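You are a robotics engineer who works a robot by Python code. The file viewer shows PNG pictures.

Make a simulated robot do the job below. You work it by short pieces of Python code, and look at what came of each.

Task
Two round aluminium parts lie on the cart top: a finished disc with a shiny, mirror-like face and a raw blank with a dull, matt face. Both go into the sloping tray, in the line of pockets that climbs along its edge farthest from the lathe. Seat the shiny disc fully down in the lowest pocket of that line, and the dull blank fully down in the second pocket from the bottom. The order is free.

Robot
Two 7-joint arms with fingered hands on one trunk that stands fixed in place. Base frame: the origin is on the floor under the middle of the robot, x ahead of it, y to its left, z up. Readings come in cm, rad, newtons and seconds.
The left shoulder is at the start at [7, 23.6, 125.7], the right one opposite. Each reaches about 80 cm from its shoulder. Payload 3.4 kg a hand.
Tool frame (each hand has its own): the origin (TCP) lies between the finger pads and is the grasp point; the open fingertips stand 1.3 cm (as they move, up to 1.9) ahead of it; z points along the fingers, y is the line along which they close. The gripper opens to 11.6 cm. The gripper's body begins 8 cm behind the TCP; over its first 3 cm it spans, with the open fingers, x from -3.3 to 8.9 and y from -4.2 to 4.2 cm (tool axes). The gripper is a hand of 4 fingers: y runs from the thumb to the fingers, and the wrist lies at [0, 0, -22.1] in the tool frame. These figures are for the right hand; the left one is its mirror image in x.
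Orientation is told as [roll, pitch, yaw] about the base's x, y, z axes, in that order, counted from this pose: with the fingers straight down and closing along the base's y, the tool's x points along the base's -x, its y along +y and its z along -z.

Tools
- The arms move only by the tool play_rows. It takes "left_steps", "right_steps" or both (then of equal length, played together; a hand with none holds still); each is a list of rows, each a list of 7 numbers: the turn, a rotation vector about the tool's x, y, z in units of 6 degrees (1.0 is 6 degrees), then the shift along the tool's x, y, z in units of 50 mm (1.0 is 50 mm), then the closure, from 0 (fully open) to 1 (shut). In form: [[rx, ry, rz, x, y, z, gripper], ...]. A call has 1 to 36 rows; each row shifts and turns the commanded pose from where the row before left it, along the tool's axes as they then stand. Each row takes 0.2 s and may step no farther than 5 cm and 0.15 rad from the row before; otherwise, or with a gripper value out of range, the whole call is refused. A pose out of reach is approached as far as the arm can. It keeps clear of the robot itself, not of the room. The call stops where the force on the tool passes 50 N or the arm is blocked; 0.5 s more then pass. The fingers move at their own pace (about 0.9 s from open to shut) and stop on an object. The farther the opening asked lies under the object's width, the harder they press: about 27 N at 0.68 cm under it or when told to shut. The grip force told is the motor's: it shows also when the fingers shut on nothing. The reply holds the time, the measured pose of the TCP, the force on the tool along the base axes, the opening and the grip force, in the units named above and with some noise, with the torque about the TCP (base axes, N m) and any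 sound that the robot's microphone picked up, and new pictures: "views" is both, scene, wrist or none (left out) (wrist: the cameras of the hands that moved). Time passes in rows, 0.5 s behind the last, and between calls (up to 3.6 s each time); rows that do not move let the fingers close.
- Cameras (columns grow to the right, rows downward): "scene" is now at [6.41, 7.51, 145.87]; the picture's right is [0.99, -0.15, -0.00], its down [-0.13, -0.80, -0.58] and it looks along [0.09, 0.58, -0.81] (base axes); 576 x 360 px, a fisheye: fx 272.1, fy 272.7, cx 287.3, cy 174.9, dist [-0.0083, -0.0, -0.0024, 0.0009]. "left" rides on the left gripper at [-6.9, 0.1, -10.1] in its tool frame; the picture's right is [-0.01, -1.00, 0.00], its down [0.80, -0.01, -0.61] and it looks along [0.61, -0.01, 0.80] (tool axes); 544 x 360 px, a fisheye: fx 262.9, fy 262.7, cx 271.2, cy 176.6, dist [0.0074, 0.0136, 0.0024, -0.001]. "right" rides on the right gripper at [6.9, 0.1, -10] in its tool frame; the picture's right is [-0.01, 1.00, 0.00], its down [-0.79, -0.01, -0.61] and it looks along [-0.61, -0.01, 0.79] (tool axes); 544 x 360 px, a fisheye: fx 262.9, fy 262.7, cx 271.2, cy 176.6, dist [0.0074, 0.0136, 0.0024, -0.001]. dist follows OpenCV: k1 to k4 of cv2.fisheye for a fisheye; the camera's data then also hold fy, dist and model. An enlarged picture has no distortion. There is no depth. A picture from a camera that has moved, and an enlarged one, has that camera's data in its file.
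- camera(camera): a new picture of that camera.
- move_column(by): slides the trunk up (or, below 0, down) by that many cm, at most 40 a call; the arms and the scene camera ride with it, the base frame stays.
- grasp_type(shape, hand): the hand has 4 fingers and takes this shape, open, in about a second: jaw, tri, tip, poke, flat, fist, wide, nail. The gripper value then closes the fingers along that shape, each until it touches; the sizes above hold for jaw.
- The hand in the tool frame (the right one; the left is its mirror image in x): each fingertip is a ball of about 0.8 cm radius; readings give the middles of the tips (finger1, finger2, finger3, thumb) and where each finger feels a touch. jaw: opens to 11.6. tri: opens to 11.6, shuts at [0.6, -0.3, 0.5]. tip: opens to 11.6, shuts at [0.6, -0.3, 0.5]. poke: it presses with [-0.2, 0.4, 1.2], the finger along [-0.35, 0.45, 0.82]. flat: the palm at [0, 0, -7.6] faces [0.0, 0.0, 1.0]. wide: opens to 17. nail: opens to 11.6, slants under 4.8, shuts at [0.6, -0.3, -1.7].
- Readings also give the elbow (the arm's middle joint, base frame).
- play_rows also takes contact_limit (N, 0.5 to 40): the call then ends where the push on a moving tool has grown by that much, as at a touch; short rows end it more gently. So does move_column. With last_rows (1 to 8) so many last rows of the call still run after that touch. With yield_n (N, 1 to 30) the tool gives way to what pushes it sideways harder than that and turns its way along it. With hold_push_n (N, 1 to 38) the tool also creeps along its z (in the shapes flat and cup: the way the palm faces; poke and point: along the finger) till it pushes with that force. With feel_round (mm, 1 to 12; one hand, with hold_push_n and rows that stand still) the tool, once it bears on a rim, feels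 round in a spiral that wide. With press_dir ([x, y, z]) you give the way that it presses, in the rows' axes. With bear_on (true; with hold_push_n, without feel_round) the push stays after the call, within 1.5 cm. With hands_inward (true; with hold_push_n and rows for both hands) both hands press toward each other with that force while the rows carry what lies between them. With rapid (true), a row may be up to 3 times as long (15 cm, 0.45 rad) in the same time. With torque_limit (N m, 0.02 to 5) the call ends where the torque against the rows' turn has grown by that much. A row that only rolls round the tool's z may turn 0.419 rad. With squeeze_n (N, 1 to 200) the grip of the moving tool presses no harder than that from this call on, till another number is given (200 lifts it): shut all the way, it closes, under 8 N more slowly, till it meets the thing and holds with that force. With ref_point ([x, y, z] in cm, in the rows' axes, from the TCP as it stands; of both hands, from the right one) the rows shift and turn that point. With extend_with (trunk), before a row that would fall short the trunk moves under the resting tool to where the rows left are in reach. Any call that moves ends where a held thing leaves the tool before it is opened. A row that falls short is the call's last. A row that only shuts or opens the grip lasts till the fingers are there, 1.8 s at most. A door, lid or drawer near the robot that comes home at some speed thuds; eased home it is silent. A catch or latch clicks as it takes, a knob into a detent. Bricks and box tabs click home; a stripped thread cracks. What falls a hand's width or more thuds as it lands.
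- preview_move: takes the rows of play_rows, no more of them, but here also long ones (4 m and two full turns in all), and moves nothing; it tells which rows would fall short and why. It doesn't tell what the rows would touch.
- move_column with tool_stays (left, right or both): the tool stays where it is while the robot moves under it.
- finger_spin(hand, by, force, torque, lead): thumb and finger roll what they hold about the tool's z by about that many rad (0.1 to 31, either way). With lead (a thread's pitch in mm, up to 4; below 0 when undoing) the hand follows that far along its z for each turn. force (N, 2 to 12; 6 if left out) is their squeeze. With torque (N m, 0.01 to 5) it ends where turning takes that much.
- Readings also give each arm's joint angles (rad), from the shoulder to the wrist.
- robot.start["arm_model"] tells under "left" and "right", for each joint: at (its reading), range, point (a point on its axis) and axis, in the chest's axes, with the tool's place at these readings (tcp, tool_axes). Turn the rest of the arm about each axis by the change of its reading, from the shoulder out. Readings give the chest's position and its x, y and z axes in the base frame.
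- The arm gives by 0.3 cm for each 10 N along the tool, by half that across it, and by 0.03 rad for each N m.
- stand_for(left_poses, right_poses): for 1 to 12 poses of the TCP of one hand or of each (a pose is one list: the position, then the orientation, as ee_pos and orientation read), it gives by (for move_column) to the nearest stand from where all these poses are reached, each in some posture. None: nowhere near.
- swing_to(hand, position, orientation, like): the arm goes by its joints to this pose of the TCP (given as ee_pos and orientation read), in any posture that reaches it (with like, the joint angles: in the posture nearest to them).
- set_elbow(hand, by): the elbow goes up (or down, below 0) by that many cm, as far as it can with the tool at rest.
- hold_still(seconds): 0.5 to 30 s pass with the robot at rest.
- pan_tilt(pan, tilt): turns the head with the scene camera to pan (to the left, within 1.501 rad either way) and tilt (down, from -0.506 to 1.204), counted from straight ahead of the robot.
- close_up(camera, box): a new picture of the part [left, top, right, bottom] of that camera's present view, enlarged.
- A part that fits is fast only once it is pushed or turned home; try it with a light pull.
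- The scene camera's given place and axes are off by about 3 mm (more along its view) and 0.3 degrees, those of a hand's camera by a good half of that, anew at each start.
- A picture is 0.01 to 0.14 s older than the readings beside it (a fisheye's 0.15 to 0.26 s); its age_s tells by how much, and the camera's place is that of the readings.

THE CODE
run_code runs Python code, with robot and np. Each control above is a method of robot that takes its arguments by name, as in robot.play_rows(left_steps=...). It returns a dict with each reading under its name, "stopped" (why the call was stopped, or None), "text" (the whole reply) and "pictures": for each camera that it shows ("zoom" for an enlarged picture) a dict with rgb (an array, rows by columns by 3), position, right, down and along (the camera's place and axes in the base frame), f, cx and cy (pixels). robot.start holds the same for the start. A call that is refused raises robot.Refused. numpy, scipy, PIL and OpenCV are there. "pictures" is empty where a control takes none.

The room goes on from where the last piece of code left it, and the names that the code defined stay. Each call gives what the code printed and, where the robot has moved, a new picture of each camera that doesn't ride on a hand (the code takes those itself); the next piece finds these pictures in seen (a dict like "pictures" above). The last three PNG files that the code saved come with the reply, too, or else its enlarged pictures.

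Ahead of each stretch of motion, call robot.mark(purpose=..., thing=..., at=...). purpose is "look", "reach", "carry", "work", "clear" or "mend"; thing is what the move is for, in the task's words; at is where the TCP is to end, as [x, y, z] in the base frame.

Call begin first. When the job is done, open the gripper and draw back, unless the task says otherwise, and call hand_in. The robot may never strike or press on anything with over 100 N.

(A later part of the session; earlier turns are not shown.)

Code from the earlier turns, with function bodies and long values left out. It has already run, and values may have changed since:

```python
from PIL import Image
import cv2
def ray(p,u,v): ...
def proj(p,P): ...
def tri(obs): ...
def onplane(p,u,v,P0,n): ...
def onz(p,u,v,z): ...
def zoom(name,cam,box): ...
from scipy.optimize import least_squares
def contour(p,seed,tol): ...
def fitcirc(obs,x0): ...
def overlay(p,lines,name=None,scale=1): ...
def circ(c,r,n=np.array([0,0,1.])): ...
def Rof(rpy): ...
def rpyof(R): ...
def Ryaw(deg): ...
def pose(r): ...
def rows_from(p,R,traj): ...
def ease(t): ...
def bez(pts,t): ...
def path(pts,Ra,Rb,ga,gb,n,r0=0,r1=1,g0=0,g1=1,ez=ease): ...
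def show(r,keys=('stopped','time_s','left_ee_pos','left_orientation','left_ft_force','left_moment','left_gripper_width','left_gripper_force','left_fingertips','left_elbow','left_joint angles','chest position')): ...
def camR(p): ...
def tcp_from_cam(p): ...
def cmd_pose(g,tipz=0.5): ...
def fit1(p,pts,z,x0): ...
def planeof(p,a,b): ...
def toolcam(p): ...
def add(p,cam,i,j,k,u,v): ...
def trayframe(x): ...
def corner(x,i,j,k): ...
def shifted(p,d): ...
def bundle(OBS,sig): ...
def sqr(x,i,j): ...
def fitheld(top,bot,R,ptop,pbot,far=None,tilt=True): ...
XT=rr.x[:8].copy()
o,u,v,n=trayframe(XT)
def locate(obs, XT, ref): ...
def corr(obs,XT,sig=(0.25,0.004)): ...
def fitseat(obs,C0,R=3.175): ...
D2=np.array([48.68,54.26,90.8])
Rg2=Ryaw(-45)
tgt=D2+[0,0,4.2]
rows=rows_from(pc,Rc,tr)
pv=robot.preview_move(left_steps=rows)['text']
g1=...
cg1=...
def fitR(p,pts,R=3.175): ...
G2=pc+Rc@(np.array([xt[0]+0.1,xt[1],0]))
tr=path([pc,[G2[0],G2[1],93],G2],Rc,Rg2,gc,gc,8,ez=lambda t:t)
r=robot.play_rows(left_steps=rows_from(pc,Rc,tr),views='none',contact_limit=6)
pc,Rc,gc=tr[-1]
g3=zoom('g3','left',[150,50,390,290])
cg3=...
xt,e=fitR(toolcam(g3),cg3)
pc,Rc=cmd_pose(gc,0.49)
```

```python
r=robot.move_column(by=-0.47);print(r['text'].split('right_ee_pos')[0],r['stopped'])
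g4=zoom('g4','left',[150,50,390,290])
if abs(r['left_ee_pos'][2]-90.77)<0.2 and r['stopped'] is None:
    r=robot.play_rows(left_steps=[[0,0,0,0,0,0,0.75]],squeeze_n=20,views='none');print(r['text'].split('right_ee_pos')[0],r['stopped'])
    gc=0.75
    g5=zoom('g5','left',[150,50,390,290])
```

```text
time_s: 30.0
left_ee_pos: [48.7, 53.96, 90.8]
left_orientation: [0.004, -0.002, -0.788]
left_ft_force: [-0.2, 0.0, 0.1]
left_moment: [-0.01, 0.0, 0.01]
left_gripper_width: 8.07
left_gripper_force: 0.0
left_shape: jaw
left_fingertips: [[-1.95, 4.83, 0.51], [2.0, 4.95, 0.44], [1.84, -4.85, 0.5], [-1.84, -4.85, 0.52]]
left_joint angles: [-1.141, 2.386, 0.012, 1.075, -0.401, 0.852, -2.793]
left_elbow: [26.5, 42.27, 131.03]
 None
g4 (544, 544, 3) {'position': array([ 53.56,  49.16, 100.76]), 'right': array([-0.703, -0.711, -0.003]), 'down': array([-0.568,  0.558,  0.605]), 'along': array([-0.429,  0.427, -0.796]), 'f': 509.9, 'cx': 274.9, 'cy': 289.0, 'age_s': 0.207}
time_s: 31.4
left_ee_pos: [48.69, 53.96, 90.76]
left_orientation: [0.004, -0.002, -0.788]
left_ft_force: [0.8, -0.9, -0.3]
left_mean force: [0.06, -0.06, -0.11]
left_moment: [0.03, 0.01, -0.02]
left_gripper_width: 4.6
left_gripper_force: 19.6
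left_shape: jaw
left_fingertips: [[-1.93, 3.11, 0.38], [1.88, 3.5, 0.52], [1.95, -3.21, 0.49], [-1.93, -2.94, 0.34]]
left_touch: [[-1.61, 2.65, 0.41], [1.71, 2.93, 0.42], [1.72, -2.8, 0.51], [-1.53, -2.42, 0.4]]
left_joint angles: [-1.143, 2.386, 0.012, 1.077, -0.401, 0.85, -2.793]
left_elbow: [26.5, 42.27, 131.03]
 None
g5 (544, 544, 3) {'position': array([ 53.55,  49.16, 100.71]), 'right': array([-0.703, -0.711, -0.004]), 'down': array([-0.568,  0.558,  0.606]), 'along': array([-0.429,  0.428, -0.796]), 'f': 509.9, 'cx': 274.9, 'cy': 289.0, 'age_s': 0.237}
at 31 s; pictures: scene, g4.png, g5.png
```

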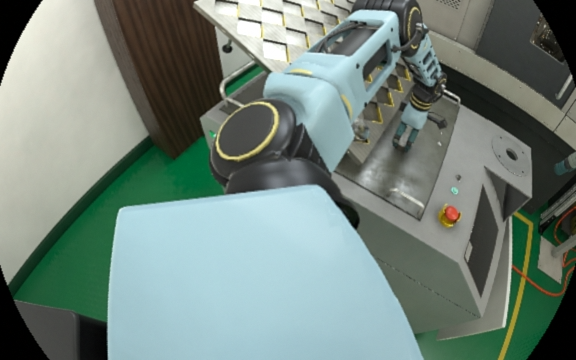

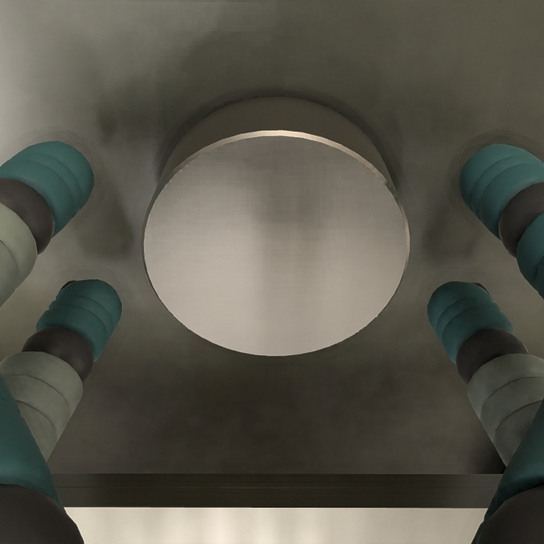

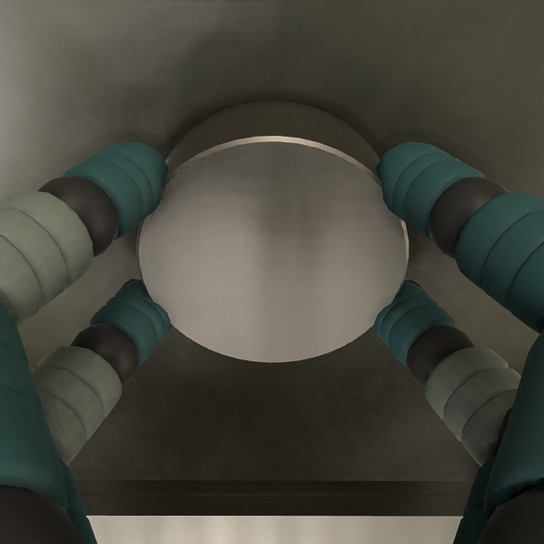

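```python
cg5=np.array([(137,246),(146,208),(172,172),(215,146),(273,135),(330,146),(374,173),(401,209),(410,250),(400,290),(372,327),(328,353),(273,363),(218,352),(175,325),(146,287)])
xt,e=fitR(toolcam(g5),cg5);print(xt,e)
dt2=xt+[0,0,2.48]
o2=o+XT[6]*u
Rp2=np.array([u,v,-n]).T;print(np.linalg.det(Rp2),rpyof(Rp2))
pre2=o2+1.0*n-Rp2@dt2
pc,Rc=cmd_pose(gc,0.43);print(pc,rpyof(Rc),pre2)
pc=np.array([48.69,53.97,90.77])
tr=path([pc,pc+[0.5,-0.5,13],[41,56,110],pre2+9*n,pre2],Rc,Rp2,gc,gc,20,r0=0.12,r1=0.8,ez=lambda t:0.15*t+0.85*(3*t*t-2*t**3))
C1=o-0.28*u
for q,Q,g in tr:
    rim=circ(q+Q@dt2,3.18,Q[:,2]);a=(rim-o)@u;h=(rim-o)@n;b=(rim-o)@v
    near=np.hypot(a+0.28,b)<4.5
    edge=np.hypot(np.minimum(a+8.0,0),np.maximum(h,0)+np.minimum(h+2,0)).min()
    print(q,'tray',edge.round(1),'over shiny',(h[near].min()-1.4).round(1) if near.any() else None)
rows=rows_from(pc,Rc,tr)
print(robot.preview_move(left_steps=rows)['text'])
```

```text
[-0.034  0.074 -0.186] 0.015827544963481044
1.0 [ 0.002  0.509 -0.783]
[48.749 54.067 90.759] [ 0.003 -0.    -0.785] [ 26.62   58.849 104.497]
[48.708 53.946 91.473] tray 3.5 over shiny None
[48.69  53.918 92.727] tray 2.9 over shiny None
[48.561 53.913 94.406] tray 2.0 over shiny None
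[48.234 53.952 96.375] tray 2.0 over shiny None
[47.634 54.052 98.497] tray 3.5 over shiny None
[ 46.705  54.218 100.648] tray 5.1 over shiny None
[ 45.427  54.444 102.711] tray 6.4 over shiny None
[ 43.813  54.718 104.59 ] tray 7.5 over shiny None
[ 41.913  55.026 106.203] tray 8.3 over shiny None
[ 39.809  55.354 107.485] tray 8.7 over shiny 7.8
[ 37.603  55.696 108.393] tray 8.8 over shiny 7.8
[ 35.411  56.049 108.902] tray 8.5 over shiny 7.5
[ 33.343  56.416 109.014] tray 7.9 over shiny 6.9
[ 31.495  56.802 108.758] tray 7.0 over shiny None
[ 29.937  57.207 108.19 ] tray 5.9 over shiny None
[ 28.702  57.622 107.4  ] tray 4.7 over shiny None
[ 27.79   58.029 106.501] tray 3.4 over shiny None
[ 27.172  58.396 105.626] tray 2.3 over shiny None
[ 26.798  58.683 104.915] tray 1.5 over shiny None
[ 26.62   58.849 104.497] tray 1.0 over shiny None
every row is in reach
left fingertips at the last pose, as now bent (base frame): [[29.8, 60.0, 103.2], [27.7, 62.6, 105.0], [23.0, 58.0, 105.0], [25.6, 55.8, 103.2]]
at 31 s; pictures: scene
```

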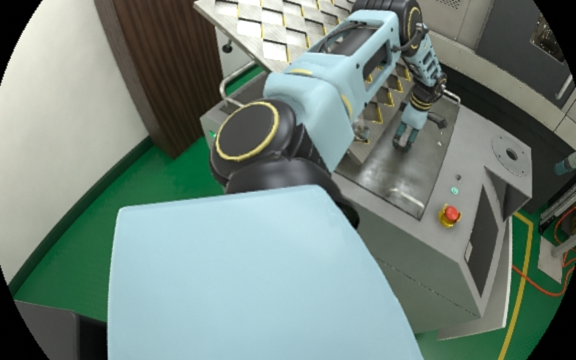

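```python
robot.mark(purpose='carry',thing='dull blank',at=[float(x) for x in o2-1.15*n-Rp2@dt2])
r=robot.play_rows(left_steps=rows,views='none');print(r['text'].split('right_ee_pos')[0],r['stopped'])
pc,Rc,gc=tr[-1]
h0=robot.camera(camera='left')['pictures']['left']
h1=zoom('h1','left',[150,20,390,260])
h2=zoom('h2','left',[40,20,220,200])
h3=zoom('h3','scene',[310,70,390,160])
```

```text
time_s: 35.8
left_ee_pos: [26.51, 58.93, 104.58]
left_orientation: [-0.002, 0.508, -0.789]
left_ft_force: [-0.6, 0.1, -1.6]
left_moment: [0.02, -0.05, -0.01]
left_gripper_width: 4.6
left_gripper_force: 20.0
left_shape: jaw
left_fingertips: [[-1.93, 3.11, 0.38], [1.88, 3.5, 0.52], [1.95, -3.21, 0.49], [-1.93, -2.94, 0.34]]
left_touch: [[-1.66, 2.69, 0.42], [1.78, 2.9, 0.53], [1.74, -2.82, 0.55], [-1.58, -2.53, 0.35]]
left_joint angles: [-0.044, 2.304, -0.597, 1.897, -1.312, 1.218, -2.29]
left_elbow: [10.14, 44.87, 142.42]
 None
h1 (544, 544, 3) {'position': array([ 34.28,  51.23, 109.88]), 'right': array([-0.703, -0.712, -0.002]), 'down': array([-0.286,  0.28 ,  0.916]), 'along': array([-0.651,  0.645, -0.4  ]), 'f': 485.7, 'cx': 275.0, 'cy': 363.9, 'age_s': 0.208}
h2 (544, 544, 3) {'position': array([ 34.28,  51.23, 109.88]), 'right': array([-0.703, -0.712, -0.002]), 'down': array([-0.286,  0.28 ,  0.916]), 'along': array([-0.651,  0.645, -0.4  ]), 'f': 453.2, 'cx': 633.4, 'cy': 459.4, 'age_s': 0.208}
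h3 (576, 576, 3) {'position': array([  6.46,   7.59, 145.48]), 'right': array([ 0.988, -0.154, -0.002]), 'down': array([-0.127, -0.802, -0.584]), 'along': array([ 0.089,  0.577, -0.812]), 'f': 1542.7, 'cx': -100.8, 'cy': 660.0, 'age_s': 0.21}
at 36 s; pictures: scene, h1.png, h2.png, h3.png
```

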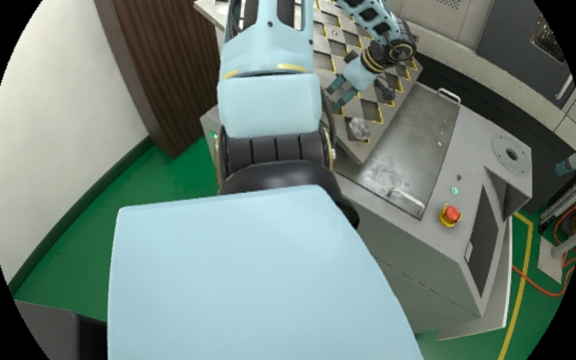

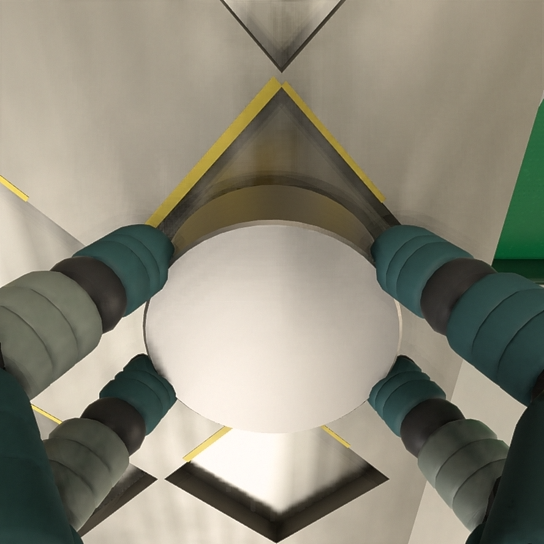

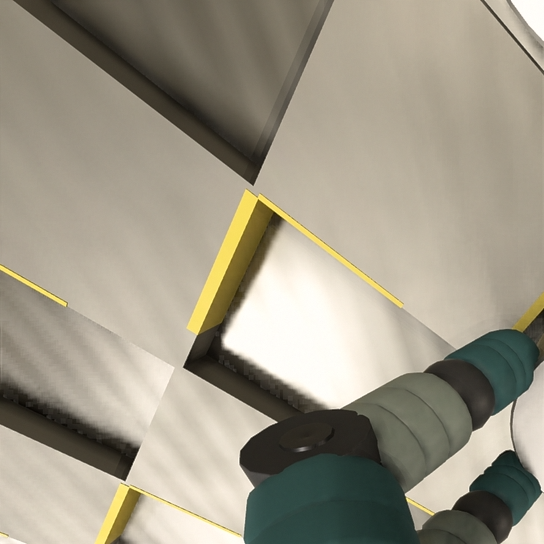

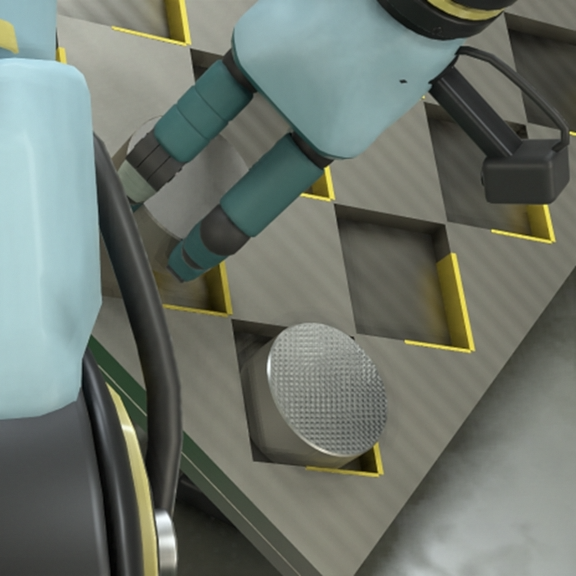

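```python
pt,Rt=locate([(h1,0,0,'top',(282,73)),(h1,1,0,'low',(281.5,87)),(h1,2,0,'right',(163,478)),(h1,2,0,'left',(390,478)),(h1,2,0,'top',(276,543)),(h1,2,1,'left',(158,479)),(h2,0,1,'top',(254,186)),(h2,1,1,'low',(258,198)),(h2,1,1,'right',(182,368)),(h2,1,2,'left',(174,368)),(h2,1,2,'top',(127,482))],XT,h1)
pk=Rt.T@(o2-pt);print('pocket centre in tool',pk,Rt.T@n,Rt.T@u)
ch1=np.array([(143,326),(151,290),(176,256),(218,230),(273,220),(328,230),(370,256),(395,291),(404,328),(395,366),(369,400),(326,424),(273,433),(220,423),(178,398),(151,364)])
xt,e=fitR(toolcam(h1),ch1);print(xt,e)
overlay(toolcam(h1),[(circ(xt,3.175),(255,0,0)),(circ(xt+[0,0,2.42],3.175),(0,255,0)),((sqr(XT,1,0)-pt)@Rt,(0,0,255)),((sqr(XT,2,0)-pt)@Rt,(0,0,255))],'o7.png',2);
```

```text
corr [0.159 0.22  0.254 0.001 0.004 0.001] rms 0.6831234927017082
pocket centre in tool [-0.344 -0.089  3.391] [ 0.004 -0.004 -1.   ] [ 1.    -0.003  0.004]
[ 0.007  0.079 -0.155] 0.026616526736500983
at 36 s; pictures: o7.png
```

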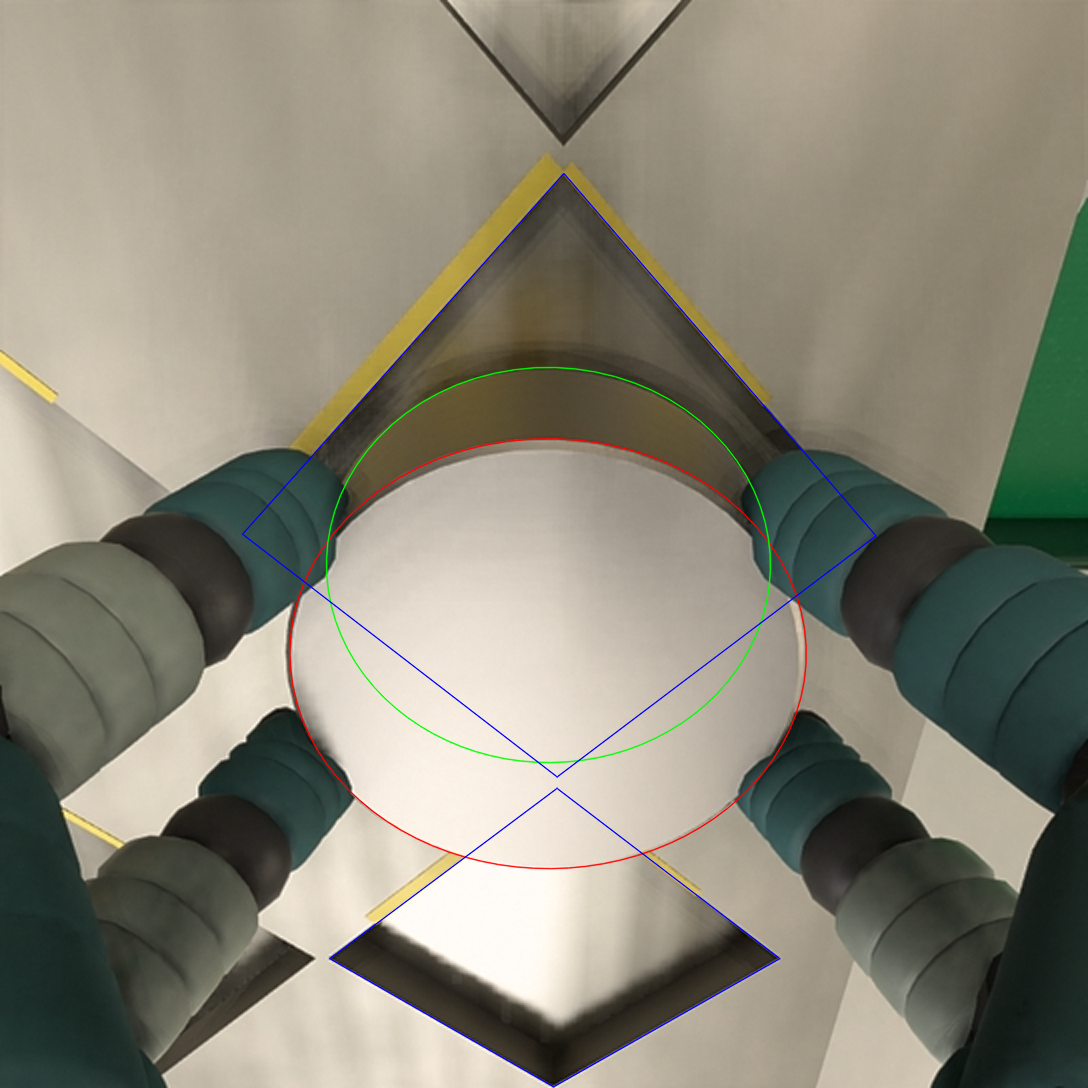

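```python
h4=zoom('h4','left',[150,20,390,260])
a=cv2.cvtColor(h1['rgb'],cv2.COLOR_RGB2GRAY).astype(np.float32);b=cv2.cvtColor(h4['rgb'],cv2.COLOR_RGB2GRAY).astype(np.float32)
print(cv2.phaseCorrelate(a[20:150,200:360],b[20:150,200:360]))
pq,Rq=cmd_pose(gc,0.43);print(pq,rpyof(Rq),Rc.T@(pq-pc),Rc.T@(np.array(r['left_ee_pos'])-pc))
```

```text
h4 (544, 544, 3) {'position': array([ 34.28,  51.23, 109.88]), 'right': array([-0.703, -0.712, -0.002]), 'down': array([-0.286,  0.28 ,  0.916]), 'along': array([-0.651,  0.645, -0.4  ]), 'f': 485.7, 'cx': 275.0, 'cy': 363.9, 'age_s': 0.208}
((0.019899780583500615, 0.5130837488521252), 1.0129880891022858)
[ 26.68   58.948 104.475] [ 0.001  0.509 -0.785] [0.013 0.113 0.032] [ 0.158 -0.02  -0.007]
at 36 s; pictures: scene, h4.png
```

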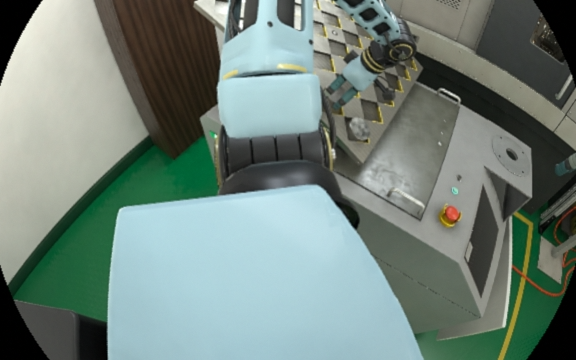

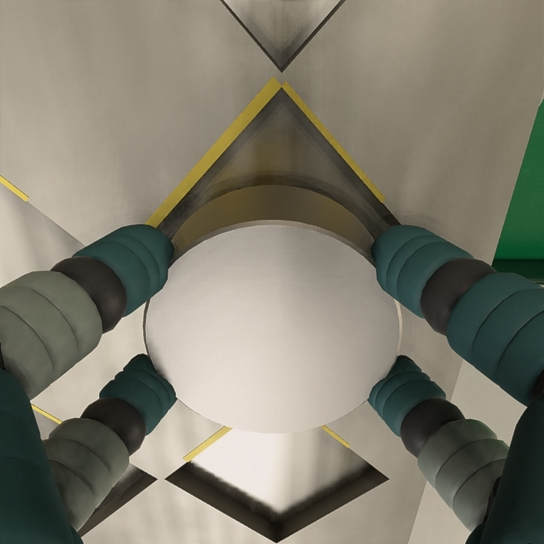

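```python
pc=pq
rows=[[0,0,0,-0.17/5,-0.12/5,0.2/5,gc],[0,0,0,-0.11/5,-0.08/5,0.25/5,gc]]+[[0,0,0,0,0,0.25/5,gc]]*3+[[0,0,0,0,0,0.2/5,gc]]*7
r=robot.play_rows(left_steps=rows,contact_limit=5,views='none');print(r['text'].split('right_ee_pos')[0],r['stopped'])
pm,Rm=pose(r);print('moved',Rc.T@(pm-pc))
i1=zoom('i1','left',[150,40,390,280])
i3=zoom('i3','scene',[310,70,390,160])
```

```text
time_s: 38.8
left_ee_pos: [26.04, 59.23, 102.65]
left_orientation: [0.0, 0.508, -0.789]
left_ft_force: [1.1, -0.6, 0.4]
left_moment: [0.05, -0.01, -0.04]
left_gripper_width: 4.6
left_gripper_force: 20.0
left_shape: jaw
left_fingertips: [[-1.93, 3.11, 0.38], [1.88, 3.5, 0.52], [1.95, -3.21, 0.49], [-1.93, -2.94, 0.34]]
left_touch: [[-1.61, 2.69, 0.43], [1.68, 2.82, 0.48], [1.73, -2.76, 0.46], [-1.53, -2.45, 0.41]]
left_joint angles: [-0.068, 2.274, -0.62, 1.897, -1.351, 1.178, -2.265]
left_elbow: [10.81, 45.29, 141.54]
 stopped in row 12 (left hand): the force on the tool changed by as much as was asked; the commanded pose now lies on the row's line, as far along as the tool got
moved [-0.32  -0.255  1.912]
i1 (544, 544, 3) {'position': array([ 33.68,  51.62, 107.93]), 'right': array([-0.704, -0.71 , -0.005]), 'down': array([-0.286,  0.278,  0.917]), 'along': array([-0.65 ,  0.647, -0.399]), 'f': 502.3, 'cx': 274.9, 'cy': 314.6, 'age_s': 0.218}
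i3 (576, 576, 3) {'position': array([  6.46,   7.5 , 145.48]), 'right': array([ 0.988, -0.154, -0.002]), 'down': array([-0.127, -0.802, -0.584]), 'along': array([ 0.089,  0.577, -0.812]), 'f': 1542.7, 'cx': -100.8, 'cy': 660.0, 'age_s': 0.22}
at 39 s; pictures: scene, i1.png, i3.png
```

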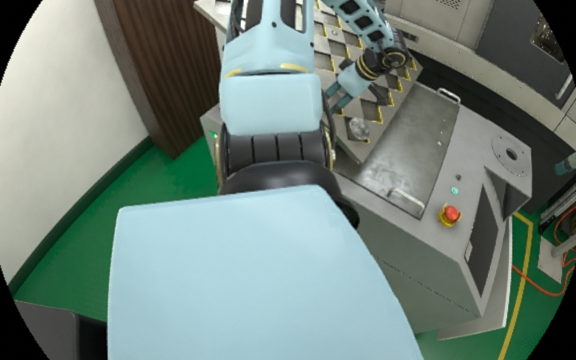

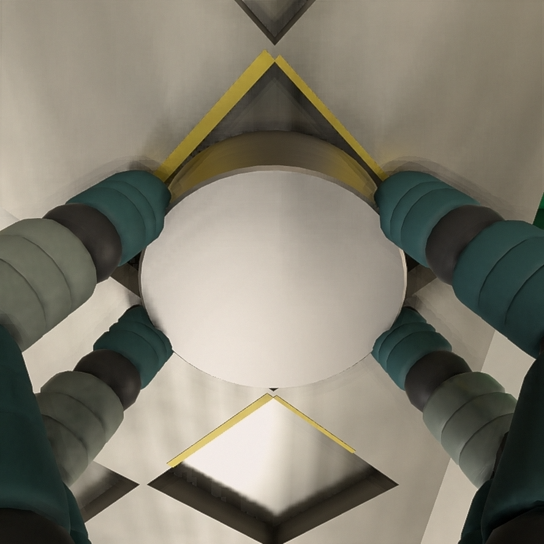

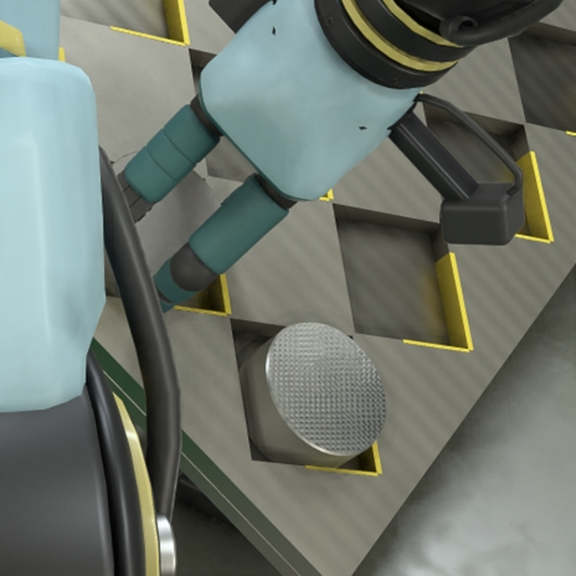

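```python
pc,Rc=cmd_pose(gc,0.43);print(pc,rpyof(Rc))
tgt=pc+13*n
robot.mark(purpose='clear',thing='dull blank',at=[float(x) for x in tgt])
tr=[(pc+0.03*n,Rc,0.40),(pc+0.06*n,Rc,0.32),(pc+0.1*n,Rc,0.25)]+path([pc+0.1*n,tgt],Rc,Rc,0.25,0.0,8,g1=0.7)
rows=rows_from(pc,Rc,tr)
pv=robot.preview_move(left_steps=rows)['text'];print(pv)
if pv.startswith('every row is in reach'):
    r=robot.play_rows(left_steps=rows,views='none');print(r['text'].split('right_ee_pos')[0],r['stopped'])
    pc,Rc,gc=tr[-1]
    j0=robot.camera(camera='left')['pictures']['left']
    j2=zoom('j2','left',[170,0,370,170])
    j1=zoom('j1','left',[215,25,330,140])
    j3=zoom('j3','scene',[305,75,385,155])
```

```text
[ 26.002  59.337 102.575] [ 0.001  0.509 -0.785]
every row is in reach
left fingertips at the last pose, as now bent (base frame): [[33.6, 55.9, 112.6], [31.5, 58.5, 114.4], [26.8, 53.9, 114.4], [29.4, 51.7, 112.6]]
time_s: 42.9
left_ee_pos: [30.43, 54.71, 114.04]
left_orientation: [-0.004, 0.508, -0.789]
left_ft_force: [-0.1, -0.5, -0.2]
left_moment: [0.0, -0.03, -0.01]
left_gripper_width: 11.5
left_gripper_force: 0.0
left_shape: jaw
left_fingertips: [[-1.9, 6.6, 0.49], [1.9, 6.62, 0.51], [1.9, -6.63, 0.52], [-1.83, -6.63, 0.38]]
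left_joint angles: [0.045, 2.309, -0.328, 1.85, -1.232, 1.56, -2.293]
left_elbow: [8.76, 44.31, 143.17]
 None
j2 (544, 544, 3) {'position': array([ 38.13,  47.04, 119.37]), 'right': array([-0.703, -0.712, -0.002]), 'down': array([-0.287,  0.281,  0.916]), 'along': array([-0.651,  0.644, -0.401]), 'f': 575.2, 'cx': 275.4, 'cy': 519.8, 'age_s': 0.21}
j1 (544, 544, 3) {'position': array([ 38.13,  47.04, 119.37]), 'right': array([-0.703, -0.712, -0.002]), 'down': array([-0.287,  0.281,  0.916]), 'along': array([-0.651,  0.644, -0.401]), 'f': 1046.8, 'cx': 265.7, 'cy': 690.4, 'age_s': 0.21}
j3 (576, 576, 3) {'position': array([  6.46,   7.52, 145.51]), 'right': array([ 0.988, -0.154, -0.002]), 'down': array([-0.127, -0.802, -0.584]), 'along': array([ 0.089,  0.577, -0.812]), 'f': 1746.0, 'cx': -114.0, 'cy': 704.0, 'age_s': 0.211}
at 43 s; pictures: scene, j2.png, j1.png, j3.png
```

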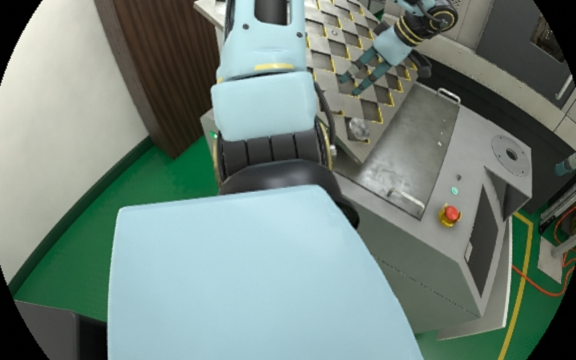

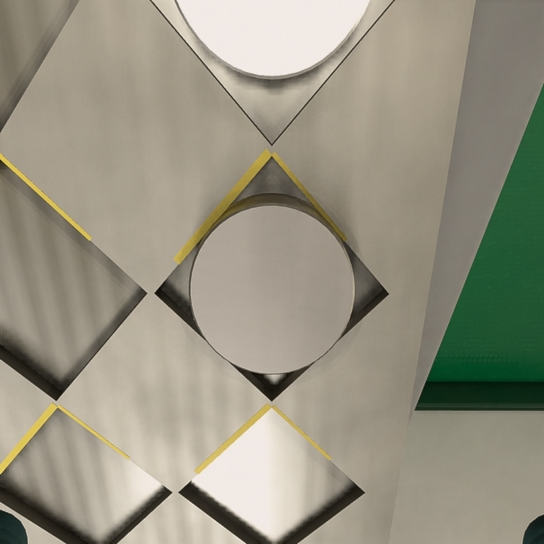

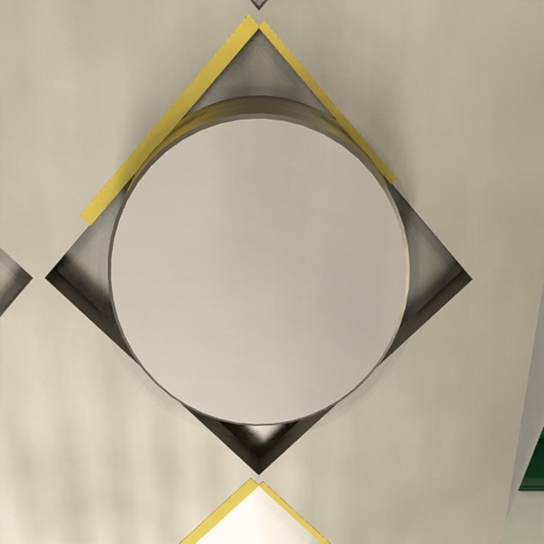

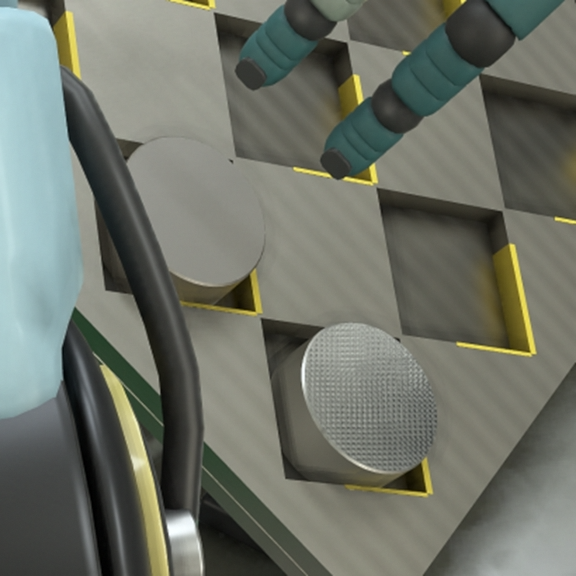

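```python
dl=corr([(j1,1,0,'low',(259,27)),(j1,1,0,'right',(44,278)),(j1,1,0,'left',(472,279)),(j1,1,0,'top',(259,475)),(j1,1,1,'left',(33,278)),(j1,0,0,'top',(259,11)),(j2,2,0,'right',(178,492)),(j2,2,0,'left',(365,493)),(j2,1,1,'top',(57,401))],XT)
ds=corr([(j3,0,0,'top',(261,318)),(j3,0,0,'left',(285,478)),(j3,0,0,'low',(427,492)),(j3,1,0,'low',(257,312)),(j3,1,0,'left',(105,291)),(j3,0,1,'top',(376,188)),(j3,0,1,'right',(502,211)),(j3,0,1,'left',(402,334)),(j3,0,1,'low',(530,352)),(j3,1,1,'top',(214,13)),(j3,0,2,'top',(479,74))],XT,(0.3,0.005))
tb1=[(108,270),(119,213),(152,159),(200,125),(259,113),(318,125),(367,160),(399,213),(410,270),(399,328),(366,380),(318,413),(259,426),(200,413),(152,380),(119,328)]
tb3=[(127,162),(143,142),(170,136),(205,144),(238,168),(258,198),(266,232),(259,263),(240,282),(212,289),(182,282)]
print('blank');xb=fitseat([(shifted(j1,dl),tb1),(shifted(j3,ds),tb3)],o2)
ts3=[(300,372),(307,344),(326,328),(352,323),(385,333),(412,356),(431,386),(438,416),(432,446),(413,467),(386,474),(355,465),(325,439),(306,405)]
ts2=[(177,5),(195,42),(228,68),(272,79),(315,68),(348,42),(367,5)]
print('shiny');xs_=fitseat([(shifted(j2,dl),ts2),(shifted(j3,ds),ts3)],o)
j4=zoom('j4','scene',[300,0,576,300])
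```

```text
corr [-0.002  0.269  0.122  0.001  0.001 -0.001] 0.4099117805515811
corr [-0.089 -0.134  0.209  0.002  0.     0.003] 0.520936583086338
blank
u,v,height,tilt [-0.299 -0.039  1.335 -0.021 -0.042] 0.02815722944668411
shiny
u,v,height,tilt [-0.269 -0.029  1.308  0.021 -0.017] 0.03865390082738548
j4 (576, 576, 3) {'position': array([  6.46,   7.52, 145.51]), 'right': array([ 0.988, -0.154, -0.002]), 'down': array([-0.127, -0.802, -0.584]), 'along': array([ 0.089,  0.577, -0.812]), 'f': 134.3, 'cx': 287.8, 'cy': 287.8, 'age_s': 0.211}
at 43 s; pictures: j4.png
```

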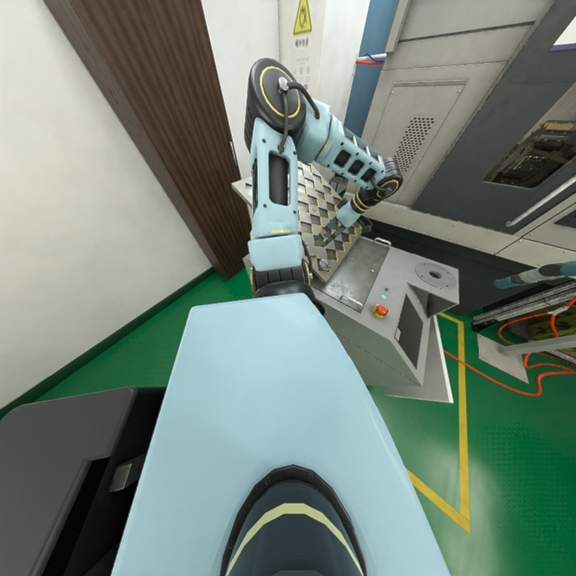

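```python
def model(C): return [(circ(C,3.175,n),(255,0,0)),(circ(C-2.42*n,3.175,n),(0,255,0))]
Ca=o-0.3*u+1.32*n;Cb=o2-0.3*u+1.32*n
a=overlay(shifted(j1,dl),model(Cb),scale=2)[150:950,150:950]
b=overlay(shifted(j3,ds),model(Cb)+model(Ca),scale=2)[220:1020,140:940]
Image.fromarray(np.hstack([a,b])).save('o8.png')
```

```text
at 43 s; pictures: o8.png
```

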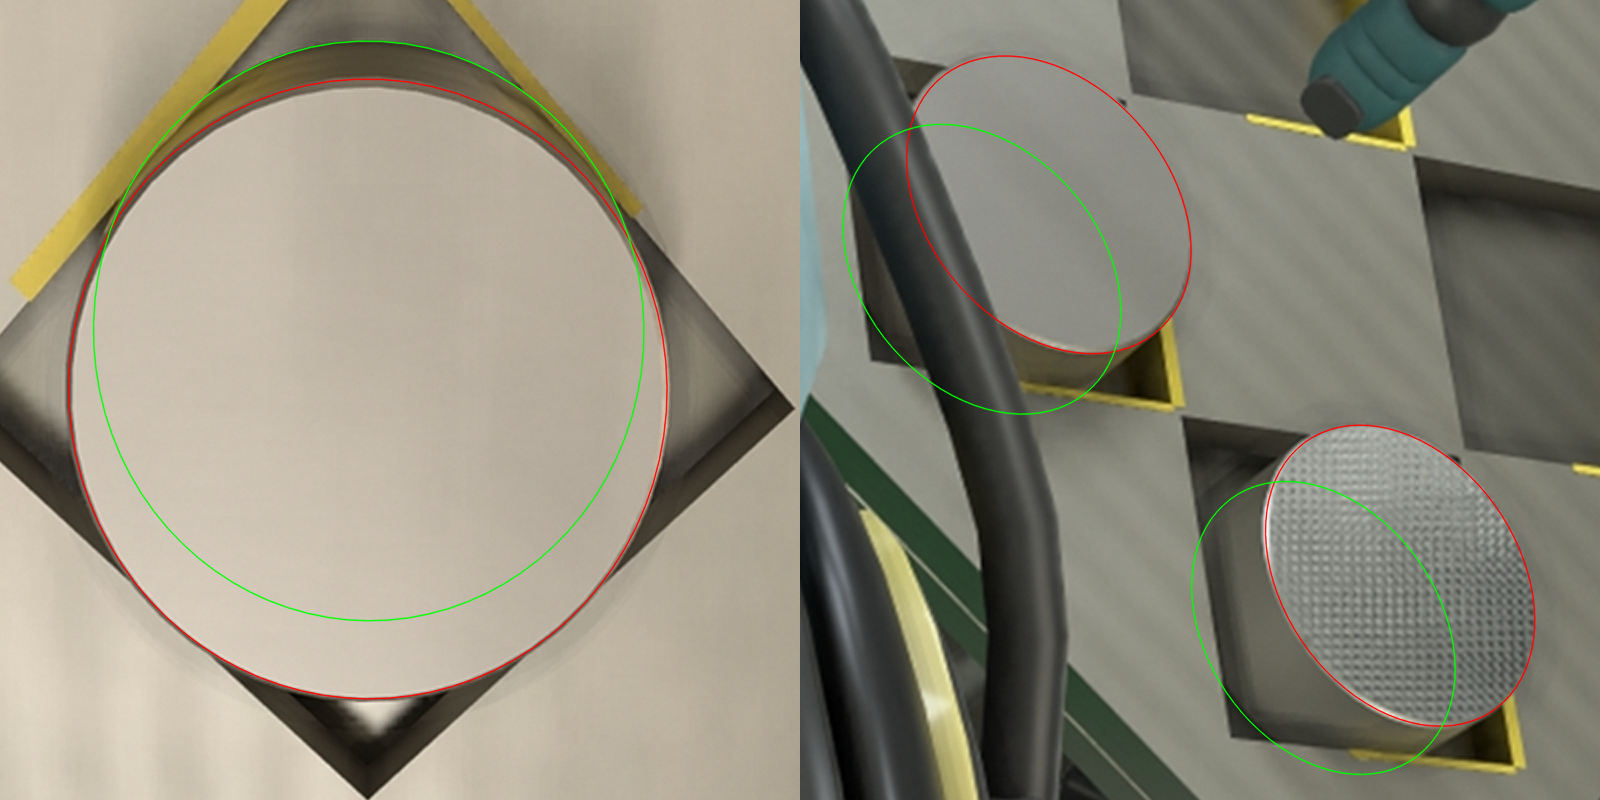

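Request:
hand_in()

```text
Handed in.
```

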